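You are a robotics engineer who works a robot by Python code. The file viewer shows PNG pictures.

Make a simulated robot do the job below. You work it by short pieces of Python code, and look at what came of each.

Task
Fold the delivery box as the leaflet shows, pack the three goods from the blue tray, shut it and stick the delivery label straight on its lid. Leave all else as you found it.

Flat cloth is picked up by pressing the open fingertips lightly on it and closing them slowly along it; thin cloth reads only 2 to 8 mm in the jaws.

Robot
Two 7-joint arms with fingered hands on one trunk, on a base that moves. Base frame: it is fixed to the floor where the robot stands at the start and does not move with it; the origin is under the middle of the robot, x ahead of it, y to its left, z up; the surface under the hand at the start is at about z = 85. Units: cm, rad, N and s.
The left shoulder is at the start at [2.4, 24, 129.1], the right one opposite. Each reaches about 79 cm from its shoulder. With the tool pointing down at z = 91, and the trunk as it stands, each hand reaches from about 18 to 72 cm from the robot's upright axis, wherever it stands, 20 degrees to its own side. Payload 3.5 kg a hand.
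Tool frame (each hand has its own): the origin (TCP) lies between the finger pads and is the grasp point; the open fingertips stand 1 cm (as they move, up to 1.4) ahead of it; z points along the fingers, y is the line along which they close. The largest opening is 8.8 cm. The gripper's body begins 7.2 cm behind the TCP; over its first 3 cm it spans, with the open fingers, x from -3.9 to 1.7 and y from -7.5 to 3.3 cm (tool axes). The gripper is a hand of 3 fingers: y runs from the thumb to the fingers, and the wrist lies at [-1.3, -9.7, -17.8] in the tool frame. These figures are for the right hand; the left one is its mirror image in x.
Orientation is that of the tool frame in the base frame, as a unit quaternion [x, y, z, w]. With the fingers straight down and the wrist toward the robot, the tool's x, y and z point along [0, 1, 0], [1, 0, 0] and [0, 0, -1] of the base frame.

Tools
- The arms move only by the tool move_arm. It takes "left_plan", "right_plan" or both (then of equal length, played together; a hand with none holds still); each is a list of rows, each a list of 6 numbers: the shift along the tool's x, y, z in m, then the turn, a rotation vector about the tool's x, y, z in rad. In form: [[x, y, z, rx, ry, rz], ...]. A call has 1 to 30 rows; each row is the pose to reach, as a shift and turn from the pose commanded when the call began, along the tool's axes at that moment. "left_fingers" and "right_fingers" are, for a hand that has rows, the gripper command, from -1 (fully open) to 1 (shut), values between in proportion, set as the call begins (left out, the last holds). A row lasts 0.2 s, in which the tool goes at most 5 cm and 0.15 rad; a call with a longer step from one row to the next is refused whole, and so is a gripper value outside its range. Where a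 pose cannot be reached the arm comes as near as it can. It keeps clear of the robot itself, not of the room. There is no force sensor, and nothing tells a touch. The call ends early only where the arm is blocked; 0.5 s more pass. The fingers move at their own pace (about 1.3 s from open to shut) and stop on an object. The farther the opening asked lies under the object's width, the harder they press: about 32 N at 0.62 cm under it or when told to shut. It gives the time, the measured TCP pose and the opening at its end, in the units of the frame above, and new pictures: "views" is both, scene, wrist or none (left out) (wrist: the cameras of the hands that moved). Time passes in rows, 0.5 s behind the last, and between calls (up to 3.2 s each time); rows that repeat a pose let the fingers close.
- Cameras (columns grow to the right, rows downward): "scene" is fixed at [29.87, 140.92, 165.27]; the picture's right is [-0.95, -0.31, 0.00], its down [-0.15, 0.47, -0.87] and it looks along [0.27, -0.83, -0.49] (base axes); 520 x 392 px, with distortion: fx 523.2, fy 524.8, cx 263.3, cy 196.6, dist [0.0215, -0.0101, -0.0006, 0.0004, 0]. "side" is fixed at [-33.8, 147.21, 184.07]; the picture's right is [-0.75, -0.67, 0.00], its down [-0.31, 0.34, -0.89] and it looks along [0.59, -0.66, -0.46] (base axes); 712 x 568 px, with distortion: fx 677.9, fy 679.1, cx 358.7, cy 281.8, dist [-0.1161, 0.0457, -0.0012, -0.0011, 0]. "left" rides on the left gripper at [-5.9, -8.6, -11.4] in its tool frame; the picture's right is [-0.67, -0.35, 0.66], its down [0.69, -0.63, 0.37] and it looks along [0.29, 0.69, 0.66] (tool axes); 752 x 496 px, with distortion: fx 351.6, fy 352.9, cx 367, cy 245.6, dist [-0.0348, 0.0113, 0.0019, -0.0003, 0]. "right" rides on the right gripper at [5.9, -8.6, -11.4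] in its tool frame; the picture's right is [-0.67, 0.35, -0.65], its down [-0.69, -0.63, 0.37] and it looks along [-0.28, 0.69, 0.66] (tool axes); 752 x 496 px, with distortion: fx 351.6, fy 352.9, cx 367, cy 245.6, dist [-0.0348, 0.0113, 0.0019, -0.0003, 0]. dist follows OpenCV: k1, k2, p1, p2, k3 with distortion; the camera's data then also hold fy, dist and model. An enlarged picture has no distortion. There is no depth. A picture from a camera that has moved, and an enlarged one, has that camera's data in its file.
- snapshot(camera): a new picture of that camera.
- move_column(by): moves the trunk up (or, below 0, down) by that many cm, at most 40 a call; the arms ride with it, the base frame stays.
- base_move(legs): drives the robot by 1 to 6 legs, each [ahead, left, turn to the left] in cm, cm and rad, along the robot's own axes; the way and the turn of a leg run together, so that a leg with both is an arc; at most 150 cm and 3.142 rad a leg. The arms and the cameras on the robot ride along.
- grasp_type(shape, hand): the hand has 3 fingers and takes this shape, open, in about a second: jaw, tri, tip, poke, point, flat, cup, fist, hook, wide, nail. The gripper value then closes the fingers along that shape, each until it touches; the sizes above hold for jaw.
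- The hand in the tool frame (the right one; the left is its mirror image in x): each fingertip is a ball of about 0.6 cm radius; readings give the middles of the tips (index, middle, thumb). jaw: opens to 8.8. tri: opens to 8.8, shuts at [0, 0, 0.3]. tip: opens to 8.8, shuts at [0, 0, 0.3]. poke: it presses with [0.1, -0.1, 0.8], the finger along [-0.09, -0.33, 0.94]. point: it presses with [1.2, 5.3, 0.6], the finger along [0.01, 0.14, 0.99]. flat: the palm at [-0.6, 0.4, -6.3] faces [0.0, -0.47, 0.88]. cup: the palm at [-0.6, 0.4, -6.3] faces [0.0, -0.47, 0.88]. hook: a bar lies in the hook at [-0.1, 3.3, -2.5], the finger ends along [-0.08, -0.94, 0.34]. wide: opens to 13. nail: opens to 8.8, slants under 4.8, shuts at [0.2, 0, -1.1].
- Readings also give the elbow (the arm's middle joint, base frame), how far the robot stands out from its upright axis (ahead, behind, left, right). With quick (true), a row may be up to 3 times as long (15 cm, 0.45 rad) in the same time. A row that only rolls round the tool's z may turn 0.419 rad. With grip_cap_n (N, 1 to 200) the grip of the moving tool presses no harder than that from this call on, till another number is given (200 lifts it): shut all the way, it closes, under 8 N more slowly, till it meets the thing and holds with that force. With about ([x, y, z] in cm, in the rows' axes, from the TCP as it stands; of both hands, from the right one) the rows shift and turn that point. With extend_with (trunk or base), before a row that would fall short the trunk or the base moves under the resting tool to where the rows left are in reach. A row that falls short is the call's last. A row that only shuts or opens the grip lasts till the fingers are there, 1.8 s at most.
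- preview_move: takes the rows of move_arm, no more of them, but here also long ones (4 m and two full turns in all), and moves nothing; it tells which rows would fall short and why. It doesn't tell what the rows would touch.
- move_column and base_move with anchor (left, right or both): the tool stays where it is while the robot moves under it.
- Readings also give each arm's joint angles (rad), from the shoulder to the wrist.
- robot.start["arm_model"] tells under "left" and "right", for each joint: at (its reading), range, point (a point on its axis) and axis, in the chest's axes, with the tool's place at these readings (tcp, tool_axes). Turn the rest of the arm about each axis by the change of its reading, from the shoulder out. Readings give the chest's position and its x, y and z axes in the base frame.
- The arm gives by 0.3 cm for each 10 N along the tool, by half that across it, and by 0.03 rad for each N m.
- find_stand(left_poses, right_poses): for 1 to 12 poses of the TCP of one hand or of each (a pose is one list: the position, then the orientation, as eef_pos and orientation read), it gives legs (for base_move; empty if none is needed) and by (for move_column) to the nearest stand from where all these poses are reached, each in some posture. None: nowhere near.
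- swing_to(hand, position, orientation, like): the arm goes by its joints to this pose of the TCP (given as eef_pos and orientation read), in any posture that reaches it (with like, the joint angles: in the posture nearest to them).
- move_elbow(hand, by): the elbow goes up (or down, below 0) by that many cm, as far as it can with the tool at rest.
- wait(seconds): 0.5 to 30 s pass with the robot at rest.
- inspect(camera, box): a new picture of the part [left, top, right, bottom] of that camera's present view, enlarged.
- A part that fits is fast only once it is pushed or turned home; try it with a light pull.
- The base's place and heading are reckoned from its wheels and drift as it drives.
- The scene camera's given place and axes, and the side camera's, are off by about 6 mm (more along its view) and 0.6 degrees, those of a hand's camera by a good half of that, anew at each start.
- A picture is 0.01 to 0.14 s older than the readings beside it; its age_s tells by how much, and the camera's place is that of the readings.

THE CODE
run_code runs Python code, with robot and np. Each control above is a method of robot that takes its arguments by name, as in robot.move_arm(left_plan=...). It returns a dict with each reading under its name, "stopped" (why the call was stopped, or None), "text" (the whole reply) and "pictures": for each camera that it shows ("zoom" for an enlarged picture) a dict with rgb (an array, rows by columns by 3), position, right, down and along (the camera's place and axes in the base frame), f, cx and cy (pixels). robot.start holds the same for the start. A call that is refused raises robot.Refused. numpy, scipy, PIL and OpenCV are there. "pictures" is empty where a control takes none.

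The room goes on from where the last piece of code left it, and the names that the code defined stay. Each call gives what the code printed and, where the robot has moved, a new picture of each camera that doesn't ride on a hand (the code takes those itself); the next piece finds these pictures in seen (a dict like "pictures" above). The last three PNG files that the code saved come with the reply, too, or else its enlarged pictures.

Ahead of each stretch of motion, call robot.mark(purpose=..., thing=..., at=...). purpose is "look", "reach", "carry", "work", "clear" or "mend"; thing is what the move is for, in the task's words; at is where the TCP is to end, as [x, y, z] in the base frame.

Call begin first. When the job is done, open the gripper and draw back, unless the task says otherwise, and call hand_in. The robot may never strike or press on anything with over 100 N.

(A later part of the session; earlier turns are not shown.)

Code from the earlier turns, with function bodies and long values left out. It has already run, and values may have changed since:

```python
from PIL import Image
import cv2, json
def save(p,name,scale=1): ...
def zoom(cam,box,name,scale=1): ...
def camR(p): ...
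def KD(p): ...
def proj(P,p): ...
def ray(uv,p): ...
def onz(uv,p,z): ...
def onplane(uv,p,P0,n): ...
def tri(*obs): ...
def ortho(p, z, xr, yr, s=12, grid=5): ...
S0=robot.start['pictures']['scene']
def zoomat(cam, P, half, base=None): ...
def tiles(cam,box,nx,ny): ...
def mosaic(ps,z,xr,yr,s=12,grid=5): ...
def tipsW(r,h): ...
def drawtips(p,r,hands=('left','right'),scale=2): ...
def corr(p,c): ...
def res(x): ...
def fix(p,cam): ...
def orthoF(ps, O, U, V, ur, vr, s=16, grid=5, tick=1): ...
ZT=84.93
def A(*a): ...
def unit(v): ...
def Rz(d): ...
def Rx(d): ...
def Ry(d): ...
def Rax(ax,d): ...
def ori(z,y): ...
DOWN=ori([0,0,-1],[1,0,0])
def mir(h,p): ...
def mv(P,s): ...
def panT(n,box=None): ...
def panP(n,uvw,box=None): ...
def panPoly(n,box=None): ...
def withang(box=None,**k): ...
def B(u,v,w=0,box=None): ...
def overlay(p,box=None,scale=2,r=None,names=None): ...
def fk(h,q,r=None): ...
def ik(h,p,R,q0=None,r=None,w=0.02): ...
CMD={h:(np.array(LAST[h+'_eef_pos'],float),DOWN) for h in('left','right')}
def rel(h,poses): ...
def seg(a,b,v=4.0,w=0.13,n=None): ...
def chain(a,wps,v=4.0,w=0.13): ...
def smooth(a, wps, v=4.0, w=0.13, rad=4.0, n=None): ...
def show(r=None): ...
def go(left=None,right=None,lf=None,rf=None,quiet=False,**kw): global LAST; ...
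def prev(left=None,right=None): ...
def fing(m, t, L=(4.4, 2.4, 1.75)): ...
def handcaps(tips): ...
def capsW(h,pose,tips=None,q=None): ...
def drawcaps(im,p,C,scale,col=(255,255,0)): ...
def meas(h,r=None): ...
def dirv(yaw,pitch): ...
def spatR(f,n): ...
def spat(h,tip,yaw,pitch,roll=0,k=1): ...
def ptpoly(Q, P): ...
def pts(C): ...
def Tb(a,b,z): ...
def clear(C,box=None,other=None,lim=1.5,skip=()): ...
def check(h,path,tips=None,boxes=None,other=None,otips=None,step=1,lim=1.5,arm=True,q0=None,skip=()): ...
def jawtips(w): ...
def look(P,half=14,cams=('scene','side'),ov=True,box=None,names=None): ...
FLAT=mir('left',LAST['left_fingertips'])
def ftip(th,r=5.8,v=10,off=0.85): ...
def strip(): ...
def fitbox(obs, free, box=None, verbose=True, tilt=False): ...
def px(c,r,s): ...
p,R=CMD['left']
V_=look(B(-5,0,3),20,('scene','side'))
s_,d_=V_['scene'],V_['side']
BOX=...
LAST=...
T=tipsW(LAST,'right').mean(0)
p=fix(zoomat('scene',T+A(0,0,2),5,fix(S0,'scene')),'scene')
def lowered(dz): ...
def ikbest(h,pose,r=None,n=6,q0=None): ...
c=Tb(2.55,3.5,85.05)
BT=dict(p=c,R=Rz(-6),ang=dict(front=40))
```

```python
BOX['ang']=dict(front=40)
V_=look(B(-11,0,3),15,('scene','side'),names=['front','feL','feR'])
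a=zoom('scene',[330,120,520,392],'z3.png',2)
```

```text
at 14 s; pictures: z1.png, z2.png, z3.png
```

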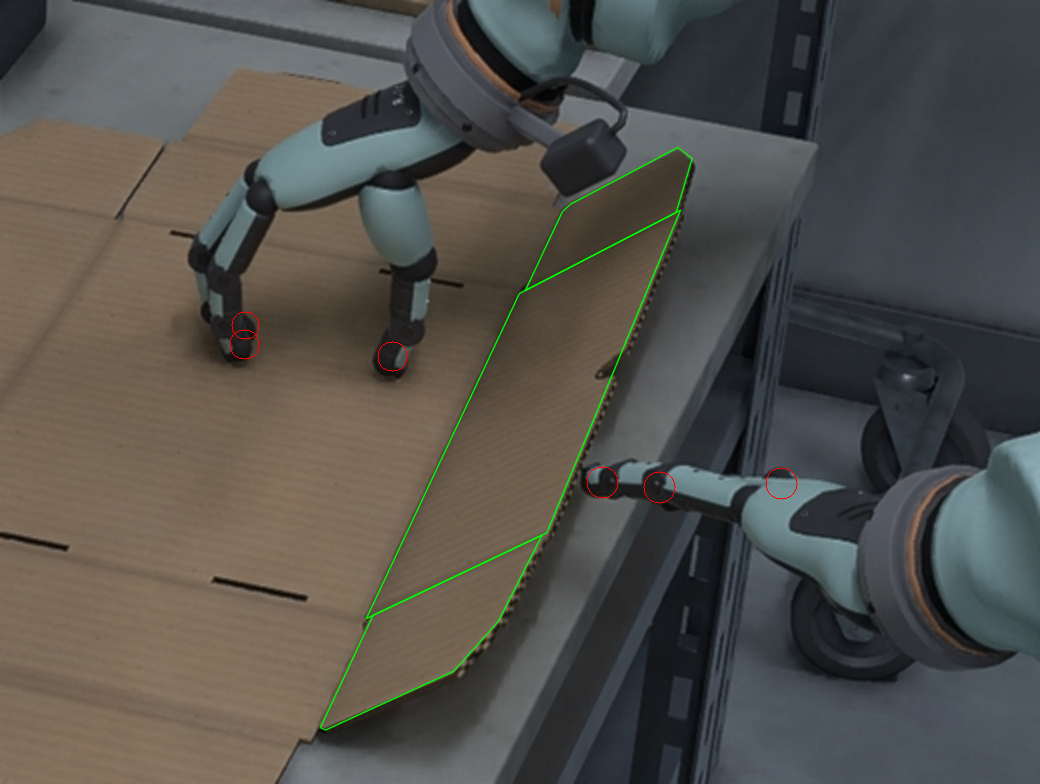

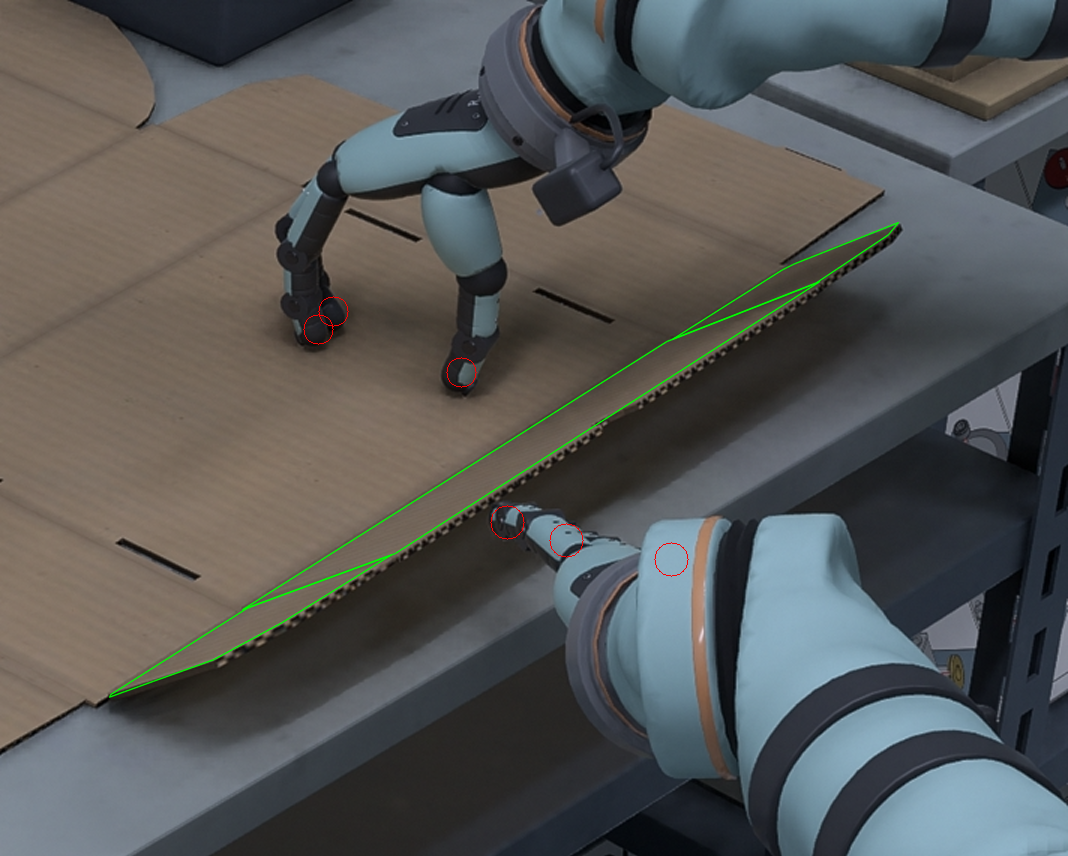

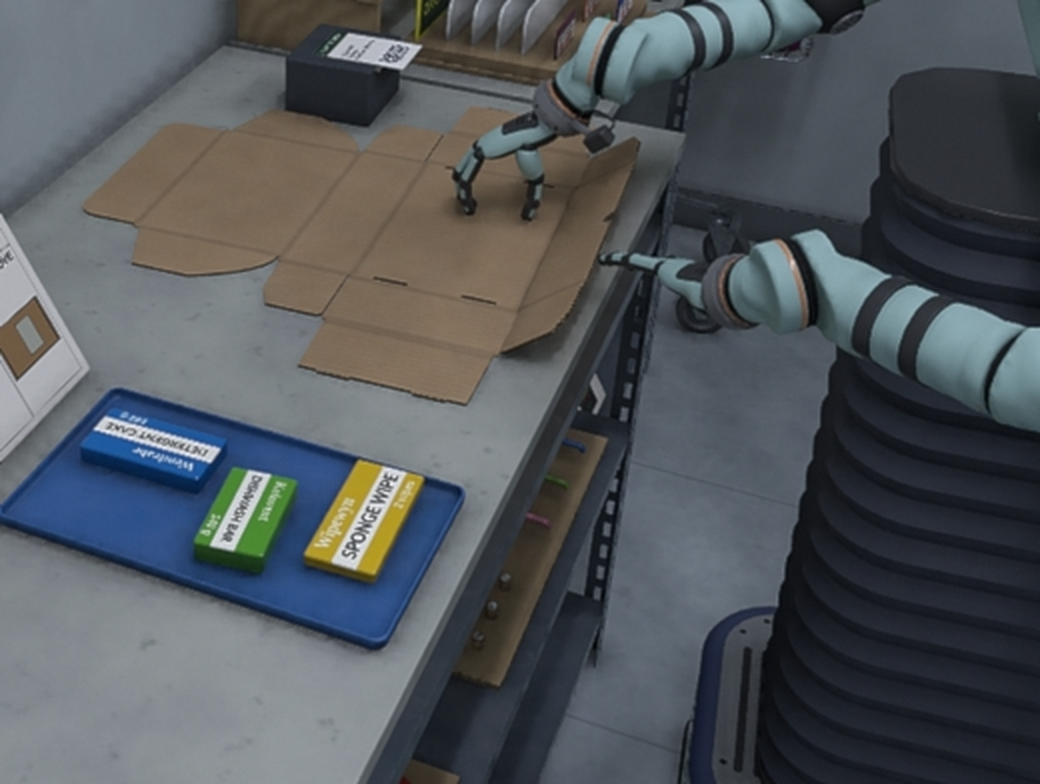

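```python
BOX['ang']=dict(front=38.5)
def drawP(im,p,P,s,col=(0,255,0),closed=True):
    P=np.array(P,float); n=len(P); P=np.vstack([np.linspace(P[i],P[(i+1)%n],12) for i in range(n if closed else n-1)]); uv=proj(P,p)
    cv2.polylines(im,[((uv+.5)*s*16-8).astype(np.int32)],False,col,1,cv2.LINE_AA,4)
for k,(cam,box,s) in enumerate((('scene',[330,120,520,392],2),('side',[400,280,712,568],1.5))):
    p=fix(robot.inspect(camera=cam,box=box)['pictures']['zoom'],cam); im=cv2.resize(p['rgb'],None,fx=s,fy=s,interpolation=cv2.INTER_CUBIC)
    for z,col in((20,(255,0,0)),(30,(255,255,0))): drawP(im,p,[[23.4,23,z],[23.4,-23,z],[-23,-23,z],[-23,23,z]],s,col)
    drawP(im,p,[[14,18,97],[14,-18,97],[-14,-18,97],[-14,18,97]],s,(0,255,255))
    drawP(im,p,[Tb(0,-29,ZT),Tb(0,87,ZT),Tb(0,87,0),Tb(0,-29,0)],s)
    Image.fromarray(im).save(f'z{k+1}.png')
def fpin(r,v,th,pitch,box=None,w=0):
    b=withang(box,front=th); P=panP('front',[-8.55-r,v,w],b); R=b['R']*Ry(pitch-90)*DOWN
    return P-R.apply([0,0,0.3]),R
g=fpin(4.4,-3,38.5,55)
pR=smooth(CMD['right'],[(CMD['right'][0]+A(0,0,5),CMD['right'][1]),(fpin(9.5,-3,38.5,65)[0]+A(0,0,2),fpin(9.5,-3,38.5,65)[1]),fpin(10.5,-3,38.5,56),fpin(8.5,-3,38.5,55),g],v=2.6,w=0.11,rad=1.5)
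pL=smooth(CMD['left'],[spat('left',A(38,22,95),-50,22),spat('left',A(45,26,101),-70,22)],v=2.6)
print(len(pR),len(pL)); check('right',pR,jawtips(3),other=pL,otips=FLAT); prev(pL,pR)
```

```text
12 10
0 [52.4 -1.2 88.2] 
1 [52.1 -1.2 90.3] 
2 [50.2 -1.  91.1] 
3 [47.7 -0.6 91.6] 
4 [45.5 -0.3 92. ] 
5 [43.  -0.  92.4] front:1.2(thumb2)
6 [40.5  0.3 92.9] 
7 [38.7  0.5 93. ] 
8 [38.   0.6 92.2] 
9 [38.9  0.5 90.9] front:1.4(index3)
10 [40.6  0.4 89.6] front:1.2(thumb2)
11 [42.5  0.3 88. ] front:0.6(thumb1) table:1.0(thumb2)
q [ 0.39  0.2  -1.17  1.57 -0.41 -1.53  1.99]
every row is in reach
left fingertips at the last pose, as now bent (base frame): [[42.6, 26.3, 100.8], [44.8, 26.0, 101.0], [39.2, 28.8, 102.1]]
right fingertips at the last pose, as now bent (base frame): [[45.0, 0.8, 89.6], [45.0, -0.6, 89.6], [40.1, 0.5, 86.2]]
at 14 s; pictures: scene, side, z1.png, z2.png
```

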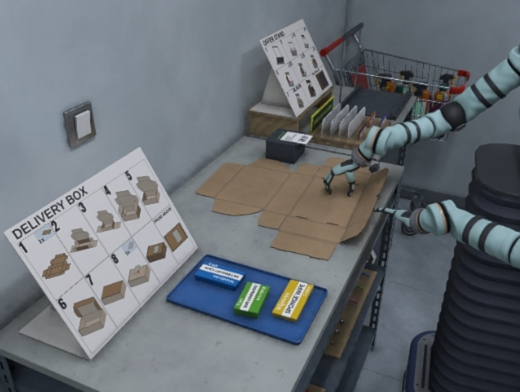

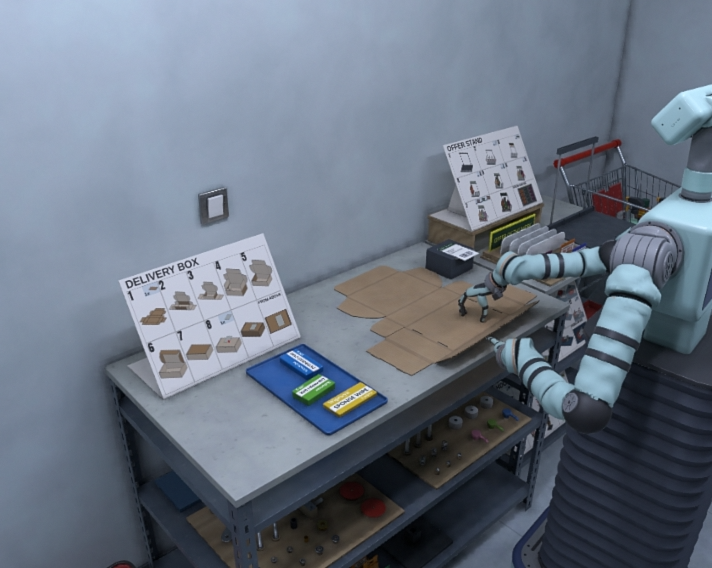

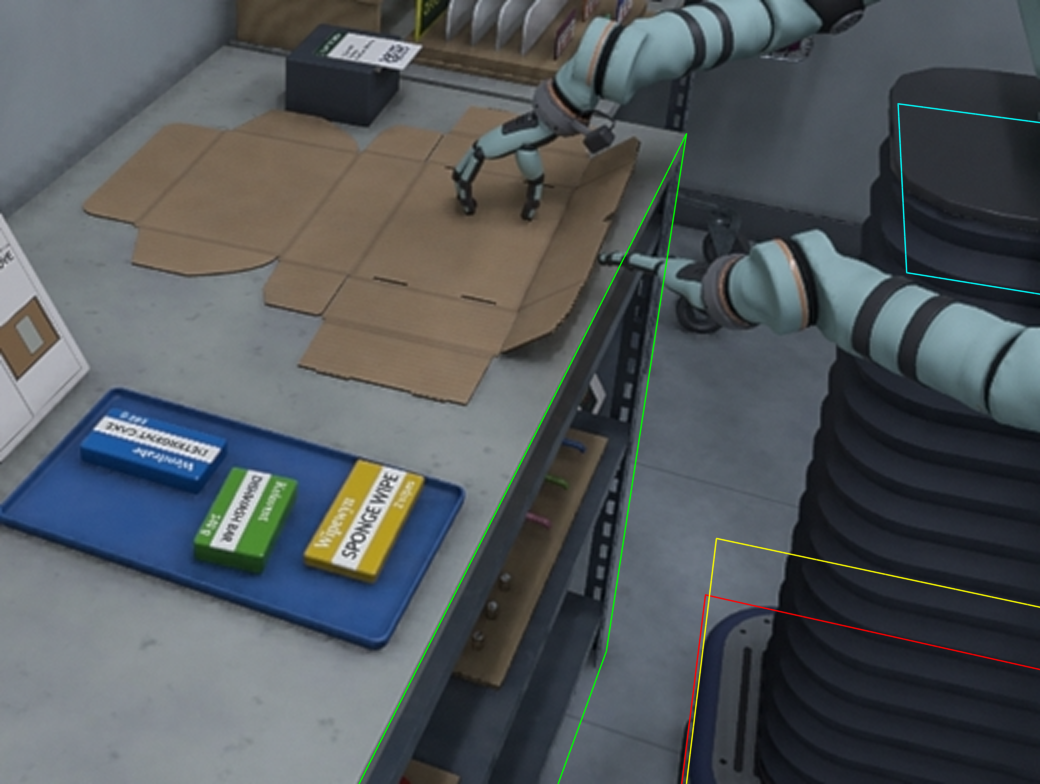

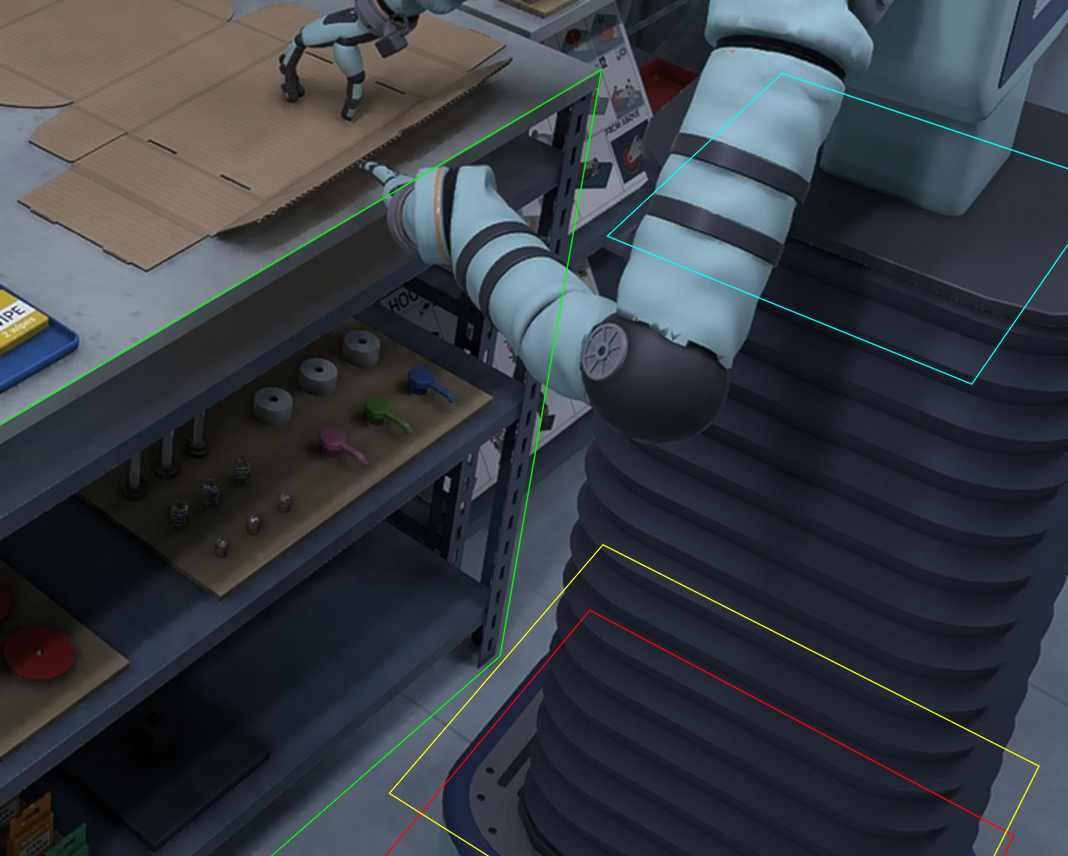

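```python
robot.mark(purpose='mend',thing='front wall of the delivery box: pinch it, as the blank slid under the finger hold',at=[float(v) for v in g[0]])
r=go(pL,pR,rf=1-2*3.0/8.8)
V_=look(B(-11,-2,4),10,('scene','right'),names=['front','floor'])
```

```text
left [41.35 33.27 96.89] err [ 0.01  0.   -0.07] rot [-0.11  0.17 -0.04] w 0.0 elb [10.64, 51.56, 120.03] q [ 0.33  1.26 -0.59  1.58  2.51 -1.07 -1.11] 
   tips [[-0.97, 7.76, -1.68], [0.85, 8.8, -1.61], [-3.37, 4.83, -3.92]]
right [42.49  0.49 88.31] err [-0.04  0.15  0.28] rot [-0.17  0.26 -0.13] w 2.98 elb [14.43, -26.53, 101.43] q [ 0.39  0.2  -1.18  1.59 -0.38 -1.56  1.99] 
   tips [[0.49, 2.12, 0.33], [-0.93, 2.03, 0.3], [-0.01, -2.19, 0.29]]
t 16.6 stopped None chest [-2.08, 0.22, 129.04] base [0.42, -0.09, -0.0]
at 17 s; pictures: scene, side, z1.png, z2.png
```

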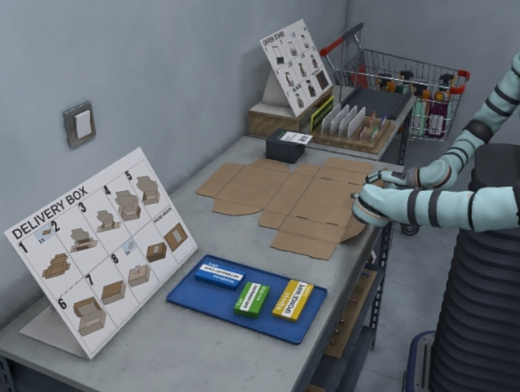

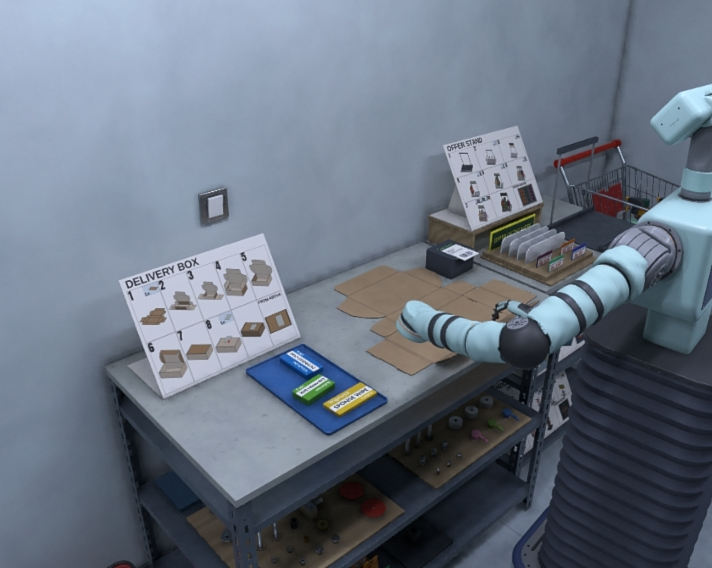

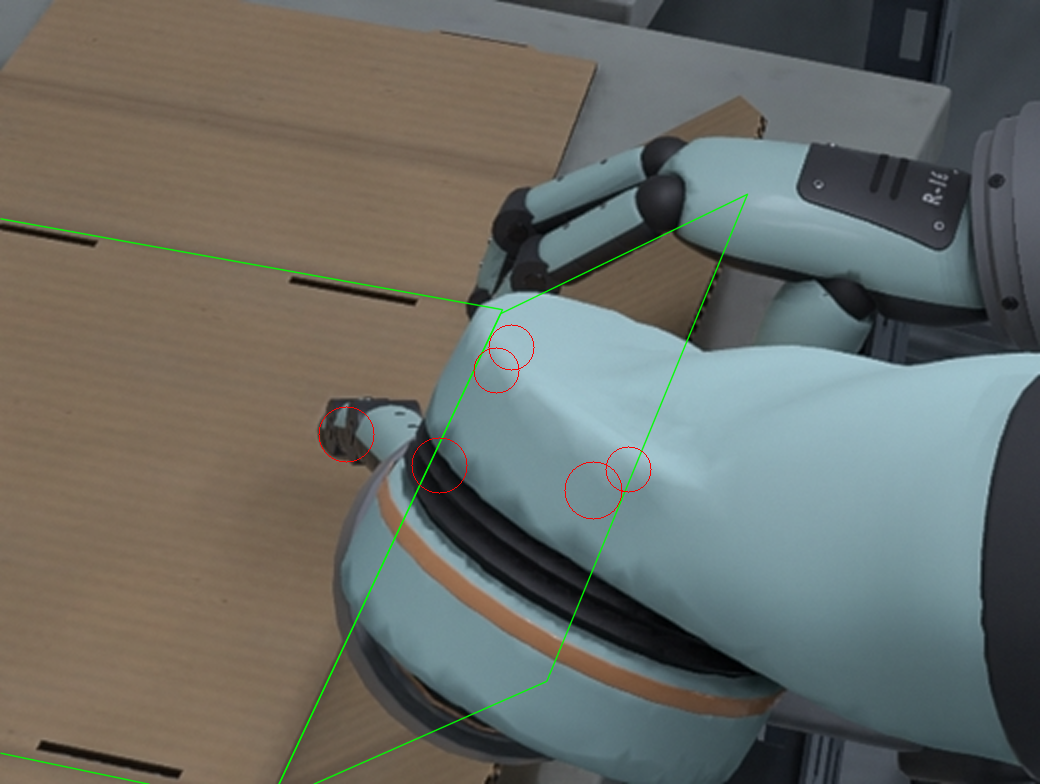

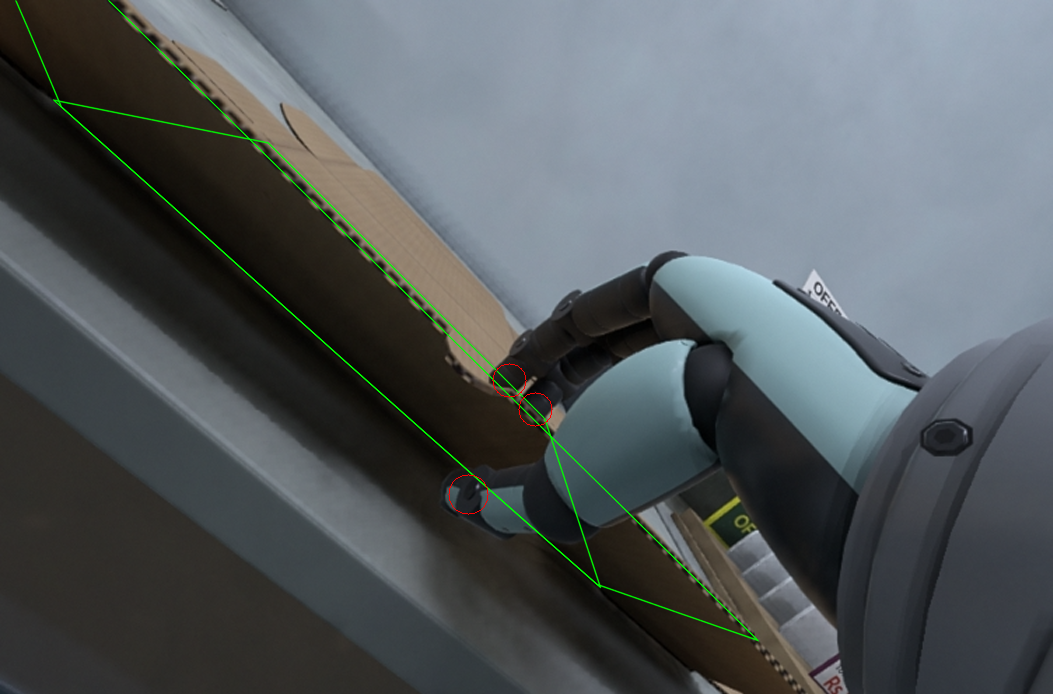

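```python
robot.mark(purpose='work',thing='front wall of the delivery box: pinch and fold it up',at=[39.5,0.5,89.5])
r=go(right=[CMD['right']],rf=1,grip_cap_n=20)
pR=[]
for t in np.linspace(0,1,8)[1:]:
    b=dict(BOX,p=BOX['p']+A(-4.8,0.4,0)*t); pitch=55+40*t
    pR.append(fpin(4.4,-3,38.5+36*t,pitch,b))
r=go(right=pR)
BOX=withang(b,front=74)
V_=look(B(-6,0,4),18,('scene','side','right'))
```

```text
left [41.34 33.26 96.88] err [-0.   -0.01 -0.08] rot [-0.11  0.17 -0.04] w 0.0 elb [10.67, 51.67, 120.05] q [ 0.33  1.26 -0.59  1.58  2.51 -1.07 -1.11] 
   tips [[-0.97, 7.76, -1.68], [0.85, 8.8, -1.61], [-3.37, 4.83, -3.92]]
right [42.49  0.45 88.29] err [-0.04  0.11  0.26] rot [-0.11 -0.17 -0.11] w 0.21 elb [14.41, -26.38, 101.37] q [ 0.39  0.2  -1.18  1.59 -0.39 -1.56  2.  ] 
   tips [[0.49, 0.57, 0.39], [-0.86, 0.57, 0.31], [0.01, -0.91, 0.24]]
t 18.3 stopped None chest [-2.09, 0.21, 129.03] base [0.42, -0.09, -0.0]
left [41.33 33.25 96.89] err [-0.01 -0.02 -0.07] rot [-0.11  0.17 -0.04] w 0.0 elb [10.67, 51.67, 120.05] q [ 0.33  1.27 -0.59  1.58  2.51 -1.07 -1.11] 
   tips [[-0.97, 7.76, -1.68], [0.85, 8.8, -1.61], [-3.37, 4.83, -3.92]]
right [40.11  0.83 90.  ] err [-0.08  0.22  0.41] rot [-0.14 -0.29  0.15] w 0.01 elb [14.93, -22.81, 101.77] q [ 0.41  0.06 -0.78  1.71  0.48 -1.93  1.56] 
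   tips [[0.4, 0.37, 0.37], [-0.81, 0.57, 0.22], [0.1, -0.61, 0.2]]
t 20.5 stopped None chest [-2.08, 0.22, 129.03] base [0.42, -0.09, -0.0]
at 20 s; pictures: scene, side, z1.png, z2.png, z3.png
```

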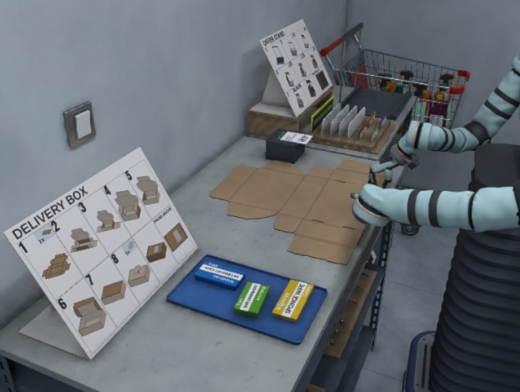

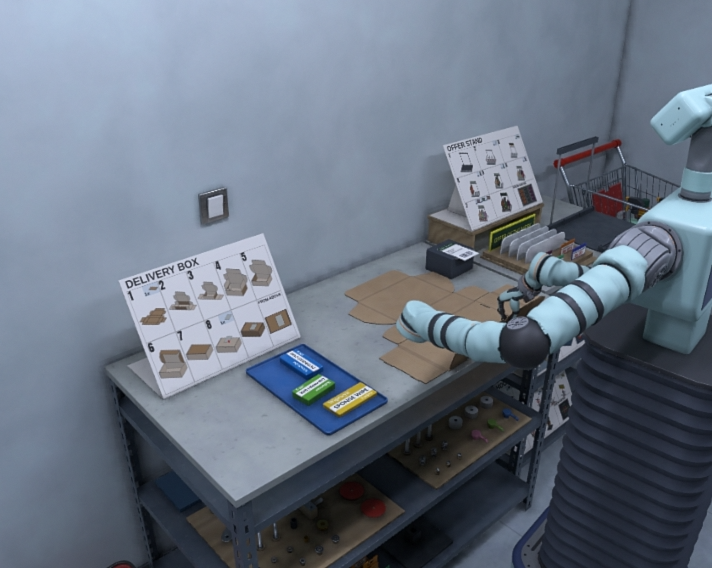

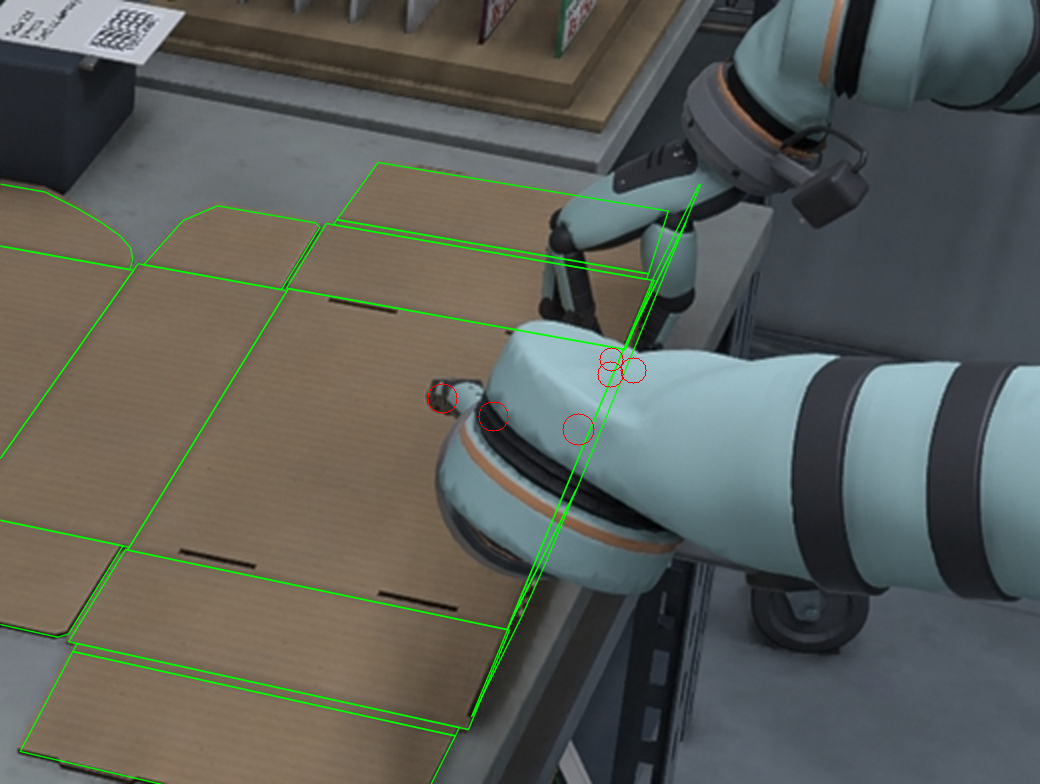

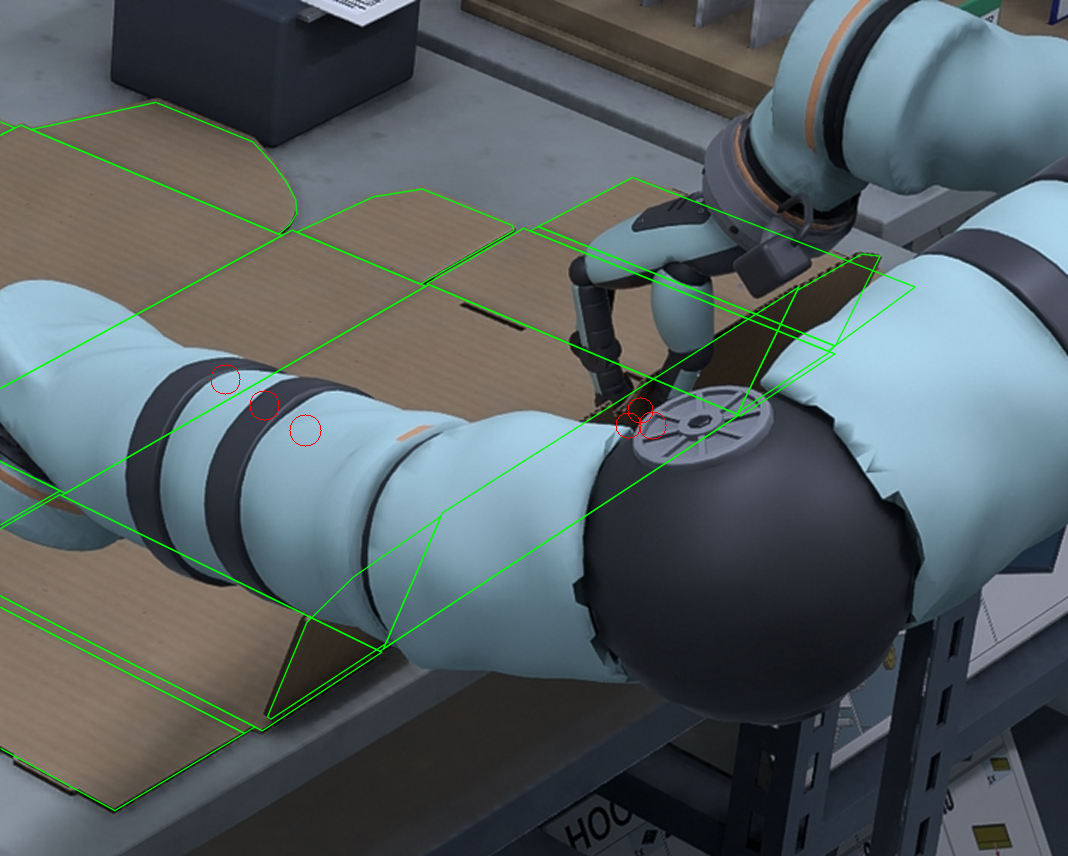

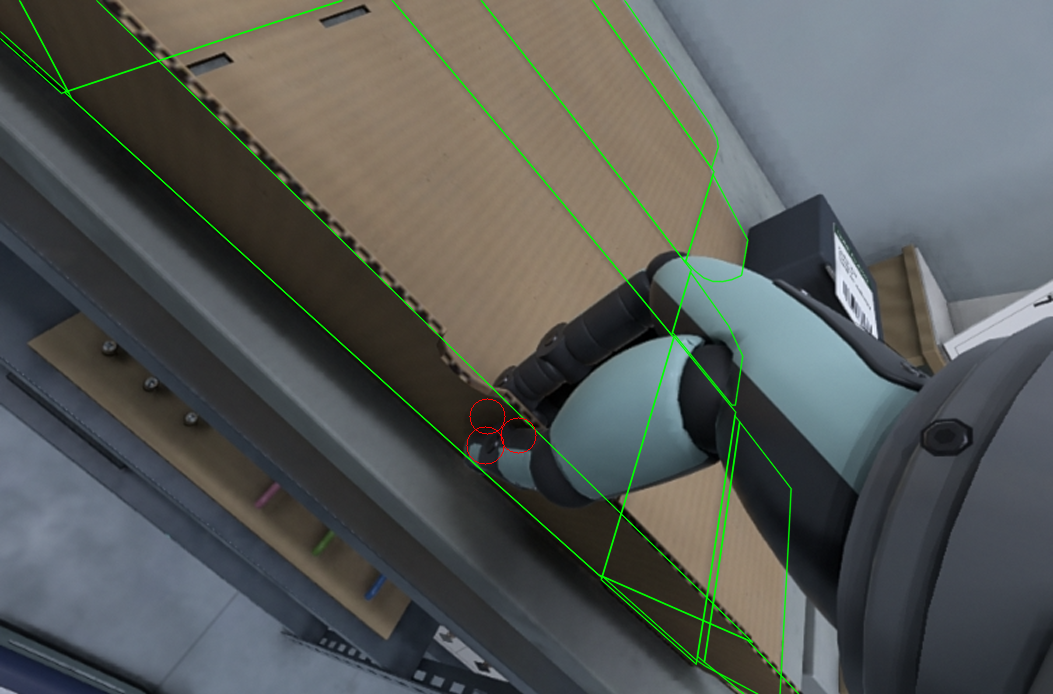

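```python
def stand(x,y,hd,dz):
    r=dict(LAST); R=Rz(hd); r['chest position']=list(A(x,y,0)+R.apply(A(-2.5,0.2,129.03+dz))); r['chest axes']=R.apply(np.array(robot.start['chest axes'])).tolist(); return r
def sideR(s,pitch,yaw=0,box=None):
    # jaw across side wall s (+1 left), fingers toward the box middle
    return (box or BOX)['R']*Rz(-90*s+yaw)*Ry(pitch-90)*DOWN
poses=[('R overfold','right',fpin(4.4,-3,130,155)),
('L under','left',spat('left',B(17,10.5,0.9),-93,18)),
('L back end','left',spat('left',B(3.5,10.5,7.5),-93,18)),
('R corner','right',spat('right',B(7.7,7,0.8),10,35)),
('L side0','left',(B(0,17,9),sideR(1,35))),('L side1','left',(B(0,13,3),sideR(1,90))),
('R side0','right',(B(0,-17,9),sideR(-1,35))),('R side1','right',(B(0,-13,3),sideR(-1,90))),
('L pinch front','left',(B(-8.55,3,5),BOX['R']*DOWN)),('R pinch front','right',(B(-8.55,-3,5),BOX['R']*DOWN)),
('L cake','left',(A(72.5,49.5,87),Rz(-6-70)*DOWN)),('L bar','left',(A(62,54,87),Rz(-6)*DOWN)),
('R label','right',(A(68,-23,92),Rz(-6)*Ry(-60)*DOWN))]
for S in((10,8,-15,-10),(11,6,-10,-10),(11,8,-12,-6)):
    r=stand(*S); print(S)
    for n,h,ps in poses:
        e,q,el=ikbest(h,ps,r,n=4); print('  ',n,e,q,el)
```

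```text
(10, 8, -15, -10)
   R overfold 0.0 [ 1.12  0.14 -1.    1.06  2.3  -2.46  1.81] [ 33.67 -19.07 106.37]
   L under 0.0 [ 0.74  0.75 -0.71  0.81  2.54 -1.42 -1.27] [ 42.58  41.43 104.21]
   L back end 0.0 [ 0.38  1.19 -0.66  1.77  2.4  -0.99 -1.04] [ 34.25  54.18 108.29]
   R corner 0.0 [ 0.58  0.02 -0.97  1.68  0.52 -1.69  1.28] [ 22.75 -16.52  94.04]
   L side0 0.0 [ 0.06  0.86 -0.19  1.69  2.84 -1.34 -1.24] [27.14 51.7  99.  ]
   L side1 0.0 [ 0.59  1.09 -0.8   1.99  1.8  -1.14 -0.28] [ 38.45  50.63 108.08]
   R side0 0.0 [ 0.9   0.84 -1.19  1.18 -0.58  1.55  0.7 ] [ 23.23 -37.8  107.79]
   R side1 0.0 [ 0.6   0.18 -0.21  1.54  1.82 -2.29 -0.3 ] [ 23.44 -22.87  95.6 ]
   L pinch front 0.0 [ 1.21  0.6  -1.55  2.34  2.84  2.37 -1.88] [ 48.23  31.74 111.61]
   R pinch front 0.0 [ 0.27  0.01 -0.79  2.19  0.61 -2.3   1.42] [ 14.75 -15.47  90.26]
   L cake 1.8 [ 0.98  0.99 -1.09  0.2   2.82 -1.67 -1.36] [ 44.81  44.56 112.41]
   L bar 0.0 [-0.11  1.52 -0.29  1.58  1.49 -0.6   0.42] [ 26.52  59.93 116.5 ]
   R label 0.0 [ 0.85  0.68 -1.23  1.33 -0.77 -0.97  2.48] [ 24.41 -34.31 104.05]
(11, 6, -10, -10)
   R overfold 0.0 [ 1.08  0.25 -1.04  1.22  2.32 -2.37  1.89] [ 36.41 -22.15 106.04]
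   L under 0.0 [ 0.82  0.66 -0.73  0.69  2.54 -1.51 -1.29] [ 42.25  38.98 104.49]
   L back end 0.0 [ 0.46  1.13 -0.69  1.72  2.41 -1.08 -1.04] [ 32.87  52.71 107.53]
   R corner 0.0 [ 0.53  0.03 -0.96  1.74  0.49 -1.77  1.37] [ 24.65 -17.55  93.3 ]
   L side0 0.0 [ 0.14  0.82 -0.22  1.64  2.84 -1.43 -1.18] [26.28 49.67 98.45]
   L side1 0.0 [ 0.65  1.05 -0.84  1.96  1.85 -1.17 -0.33] [ 36.91  49.72 107.91]
   R side0 0.0 [ 0.77  0.97 -1.1   1.39 -0.53  1.39  0.76] [ 23.94 -41.47 107.58]
   R side1 0.0 [ 0.51  0.25 -0.23  1.7   1.83 -2.24 -0.22] [ 24.43 -25.74  94.44]
   L pinch front 0.0 [ 1.22  0.58 -1.56  2.36  2.84  2.33 -1.89] [ 47.05  32.52 111.52]
   R pinch front 0.0 [ 0.19 -0.03 -0.81  2.23  0.53 -2.35  1.46] [ 15.55 -15.69  89.72]
   L cake 2.81 [ 1.04  0.94 -1.17  0.2   2.82 -1.63 -1.39] [ 43.73  43.53 112.6 ]
   L bar 0.0 [ 0.16  1.51 -0.54  1.51  1.59 -0.6   0.3 ] [ 26.25  58.28 116.3 ]
   R label 0.0 [ 0.73  0.76 -1.14  1.49 -0.71 -1.05  2.38] [ 25.61 -37.22 102.94]
(11, 8, -12, -6)
   R overfold 0.0 [ 0.98  0.16 -0.94  1.11  2.16 -2.44  1.79] [ 33.83 -19.22 106.93]
   L under 0.0 [ 0.81  0.57 -0.7   0.53  2.53 -1.49 -1.41] [ 43.21  37.63 107.13]
   L back end 0.0 [ 0.41  1.06 -0.72  1.67  2.35 -1.01 -1.1 ] [ 33.76  53.15 109.29]
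   R corner 0.0 [ 0.52  0.09 -1.02  1.67  0.43 -1.59  1.33] [ 23.34 -17.65  97.09]
   L side0 0.0 [ 0.12  0.79 -0.29  1.58  2.84 -1.39 -1.32] [ 27.09  50.61 101.66]
   L side1 0.0 [ 0.57  0.97 -0.84  1.9   1.73 -1.13 -0.35] [ 37.34  49.88 108.96]
   R side0 0.0 [ 0.8   0.86 -1.19  1.16 -0.58  1.56  0.61] [ 24.36 -37.76 110.08]
   R side1 0.0 [ 0.48  0.2  -0.2   1.58  1.73 -2.19 -0.41] [ 22.73 -22.98  97.72]
   L pinch front 0.0 [ 1.2   0.52 -1.66  2.25  2.84  2.24 -1.77] [ 47.54  31.69 114.  ]
   R pinch front 0.0 [ 0.22  0.14 -0.86  2.18  0.53 -2.15  1.48] [ 14.91 -18.98  93.89]
   L cake 2.55 [ 0.97  0.91 -1.15  0.2   2.82 -1.55 -1.44] [ 44.26  44.52 114.51]
   L bar 0.0 [-0.03  1.28 -0.23  1.51  1.38 -0.75  0.36] [ 25.31  59.14 113.63]
   R label 0.0 [ 0.81  0.7  -1.32  1.3  -0.79 -1.09  2.63] [ 26.24 -34.18 107.29]
at 20 s; pictures: none, as the robot has not moved
```

```python
def sync(*hs):
    for h in hs: CMD[h]=meas(h)
def leg(x,y,hd):
    x0,y0,h0=LAST['robot x, y, heading']; dth=np.radians(hd)-h0
    d=Rz(-np.degrees(h0+dth/2)).apply([x-x0,y-y0,0]); k=(dth/2)/np.sin(dth/2) if abs(dth)>1e-6 else 1
    return [float(d[0]*k),float(d[1]*k),float(dth)]
robot.mark(purpose='work',thing='front wall of the delivery box: stand closer to fold it over',at=[float(v) for v in CMD['right'][0]])
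r=robot.base_move(legs=[leg(10.5,7,-12)],anchor='right'); LAST=r; show(); print(r['text'][:200])
if not r['stopped']:
    r=robot.move_column(by=-8,anchor='right'); LAST=r; show()
V_=look(B(-6,0,4),18,('scene','side','right'))
```

```text
left [57.   31.35 97.  ] err [15.66 -1.92  0.04] rot [ -0.12   0.   -11.44] w 0.0 elb [30.15, 55.32, 120.21] q [ 0.33  1.26 -0.59  1.58  2.51 -1.07 -1.11] 
   tips [[-0.97, 7.76, -1.68], [0.85, 8.8, -1.61], [-3.37, 4.83, -3.92]]
right [40.    0.82 89.85] err [-0.19  0.21  0.26] rot [-0.21 -0.37  0.4 ] w 0.01 elb [13.51, -21.01, 99.28] q [ 0.21  0.17 -0.93  2.02  0.47 -1.97  1.48] 
   tips [[0.4, 0.37, 0.37], [-0.81, 0.52, 0.2], [0.09, -0.66, 0.27]]
t 23.4 stopped None chest [7.79, 7.73, 128.93] base [9.6, 7.04, -0.204]
t: 23.4
left_eef_pos: [57.0, 31.35, 97.0]
left_orientation: [0.988, 0.074, 0.01, 0.137]
left_width: 0.0
left_shape: flat
left_fingertips: [[-0.97, 7.76, -1.68], [0.85, 8.8, -1.61], [-3.37, 4.83, -3.92
left [56.98 31.44 89.13] err [15.64 -1.83 -7.83] rot [ -0.12   0.   -11.44] w 0.0 elb [28.98, 54.47, 107.09] q [ 0.18  1.11 -0.22  1.65  2.32 -1.27 -0.91] 
   tips [[-0.97, 7.76, -1.68], [0.85, 8.8, -1.61], [-3.37, 4.83, -3.92]]
right [40.    0.76 90.08] err [-0.19  0.15  0.49] rot [-0.21 -0.54  0.4 ] w 0.01 elb [14.18, -14.52, 91.03] q [ 0.19 -0.04 -0.81  2.23  0.56 -2.38  1.45] 
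   tips [[0.4, 0.37, 0.37], [-0.72, 0.56, 0.29], [0.09, -0.66, 0.27]]
t 25.4 stopped None chest [9.35, 7.39, 120.91] base [9.58, 7.03, -0.204]
at 25 s; pictures: scene, side, z1.png, z2.png, z3.png
```

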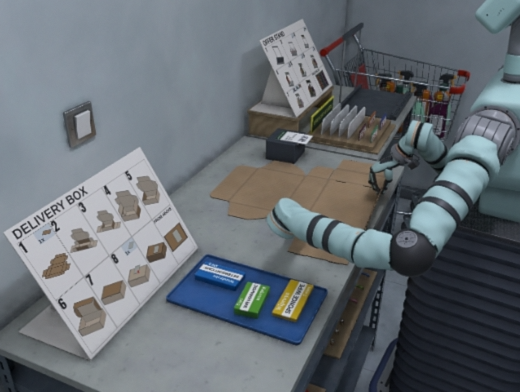

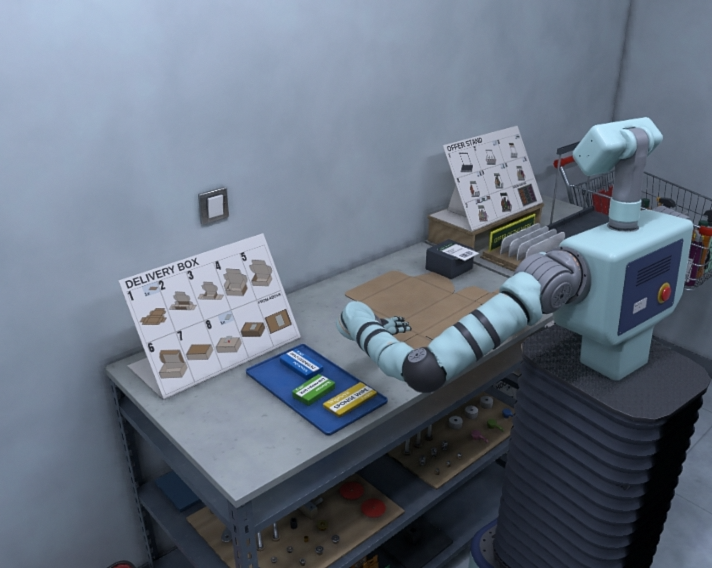

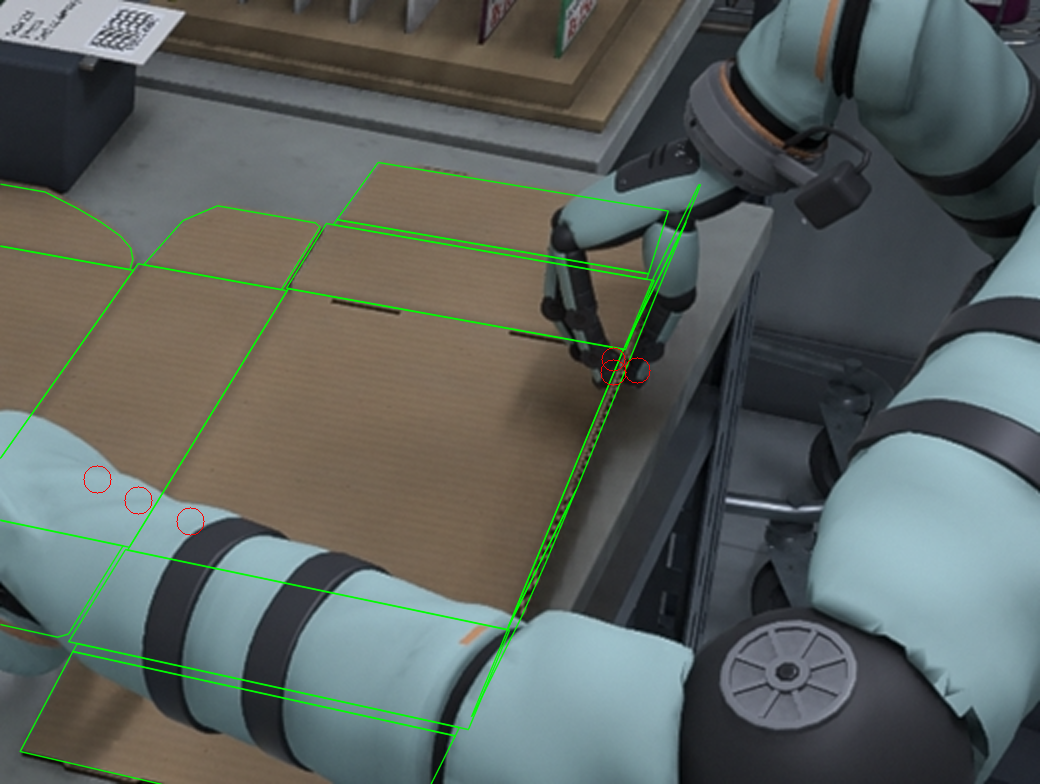

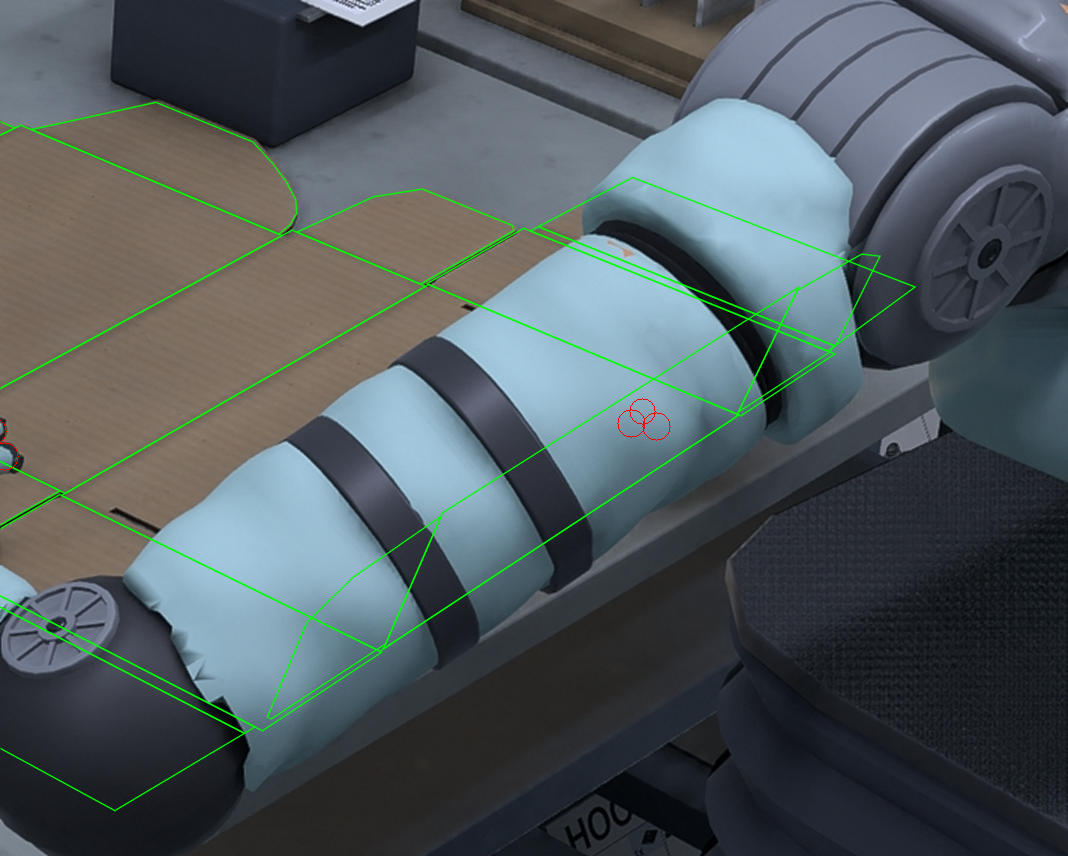

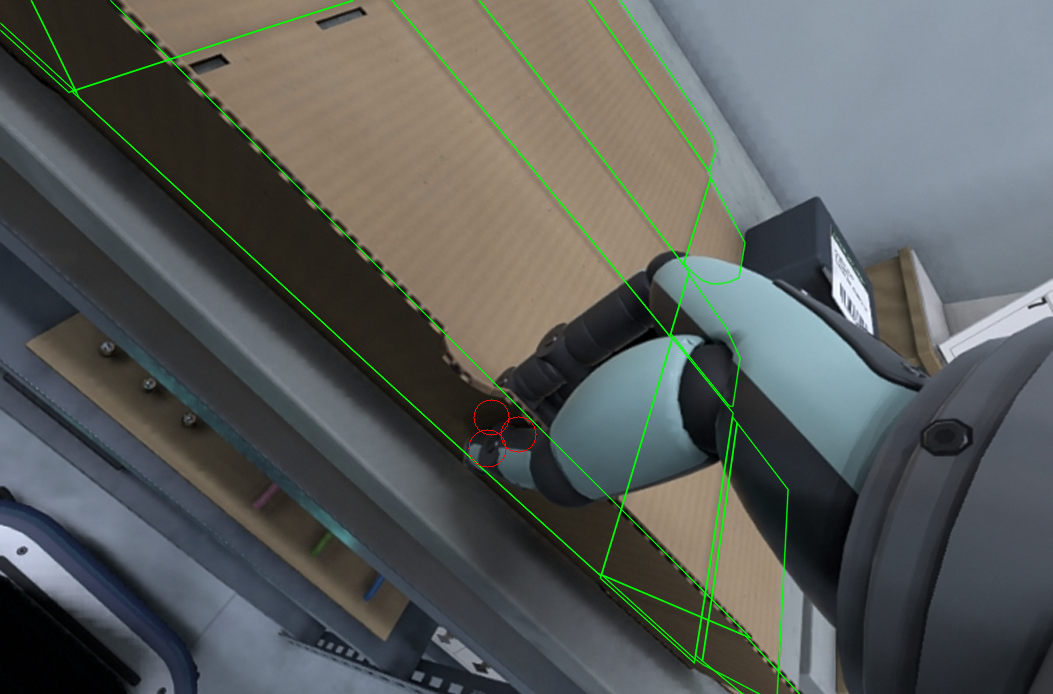

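```python
sync('left','right')
def rotabout(pose,P,ax,deg): r=Rax(ax,deg); return P+r.apply(pose[0]-P),r*pose[1]
BOX['p']=BOX['p']+A(-0.1,0,0)
C0=B(-8.55,0,0); VV=BOX['R'].apply([0,1,0]); g0=CMD['right']
pR=[rotabout(g0,C0,VV,d) for d in np.linspace(0,55,9)[1:]]
check('right',pR,LAST['right_fingertips'],boxes=[withang(front=73+d) for d in np.linspace(0,55,9)[1:]],other=[CMD['left']],otips=FLAT,step=2,lim=2)
prev(right=pR)
robot.mark(purpose='work',thing='front wall of the delivery box: fold it past upright',at=[float(v) for v in pR[-1][0]])
r=go(right=pR)
BOX=withang(front=128)
V_=look(B(-4,0,4),15,('scene','left','right'),names=['floor','front','feL','feR','outR','outL'])
```

```text
0 [40.6  0.7 90.2] front:-0.6(thumb2)
2 [41.8  0.7 90.2] front:-0.6(thumb2)
4 [43.1  0.6 89.9] IK3.3 front:-0.6(thumb2)
6 [44.2  0.5 89.3] IK5.5 front:-0.6(thumb2)
7 [44.6  0.5 89. ] IK5.6 floor:1.7(middle2) front:-0.6(thumb2) table:1.9(middle2)
q [ 0.94 -0.38  0.12  0.84  1.15 -2.84  1.55]
every row is in reach
right fingertips at the last pose, as now bent (base frame): [[44.4, 1.0, 88.2], [44.5, -0.3, 88.2], [44.0, 0.6, 89.3]]
left [56.96 31.45 88.94] err [-0.02  0.01 -0.19] rot [0. 0. 0.] w 0.0 elb [28.98, 54.47, 107.09] q [ 0.18  1.11 -0.22  1.65  2.32 -1.27 -0.91] 
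   tips [[-0.97, 7.76, -1.68], [0.85, 8.8, -1.61], [-3.37, 4.83, -3.92]]
right [44.74  0.57 88.73] err [ 0.09  0.06 -0.23] rot [ 0.17  0.03 -0.06] w 0.01 elb [36.68, -23.89, 109.66] q [ 1.19  0.32 -1.18  1.33  2.2  -2.11  1.77] 
   tips [[0.4, 0.43, 0.38], [-0.91, 0.45, 0.23], [0.09, -0.66, 0.27]]
t 28.6 stopped None chest [9.54, 7.33, 120.95] base [9.58, 7.03, -0.204]
at 29 s; pictures: scene, side, z1.png, z2.png, z3.png
```

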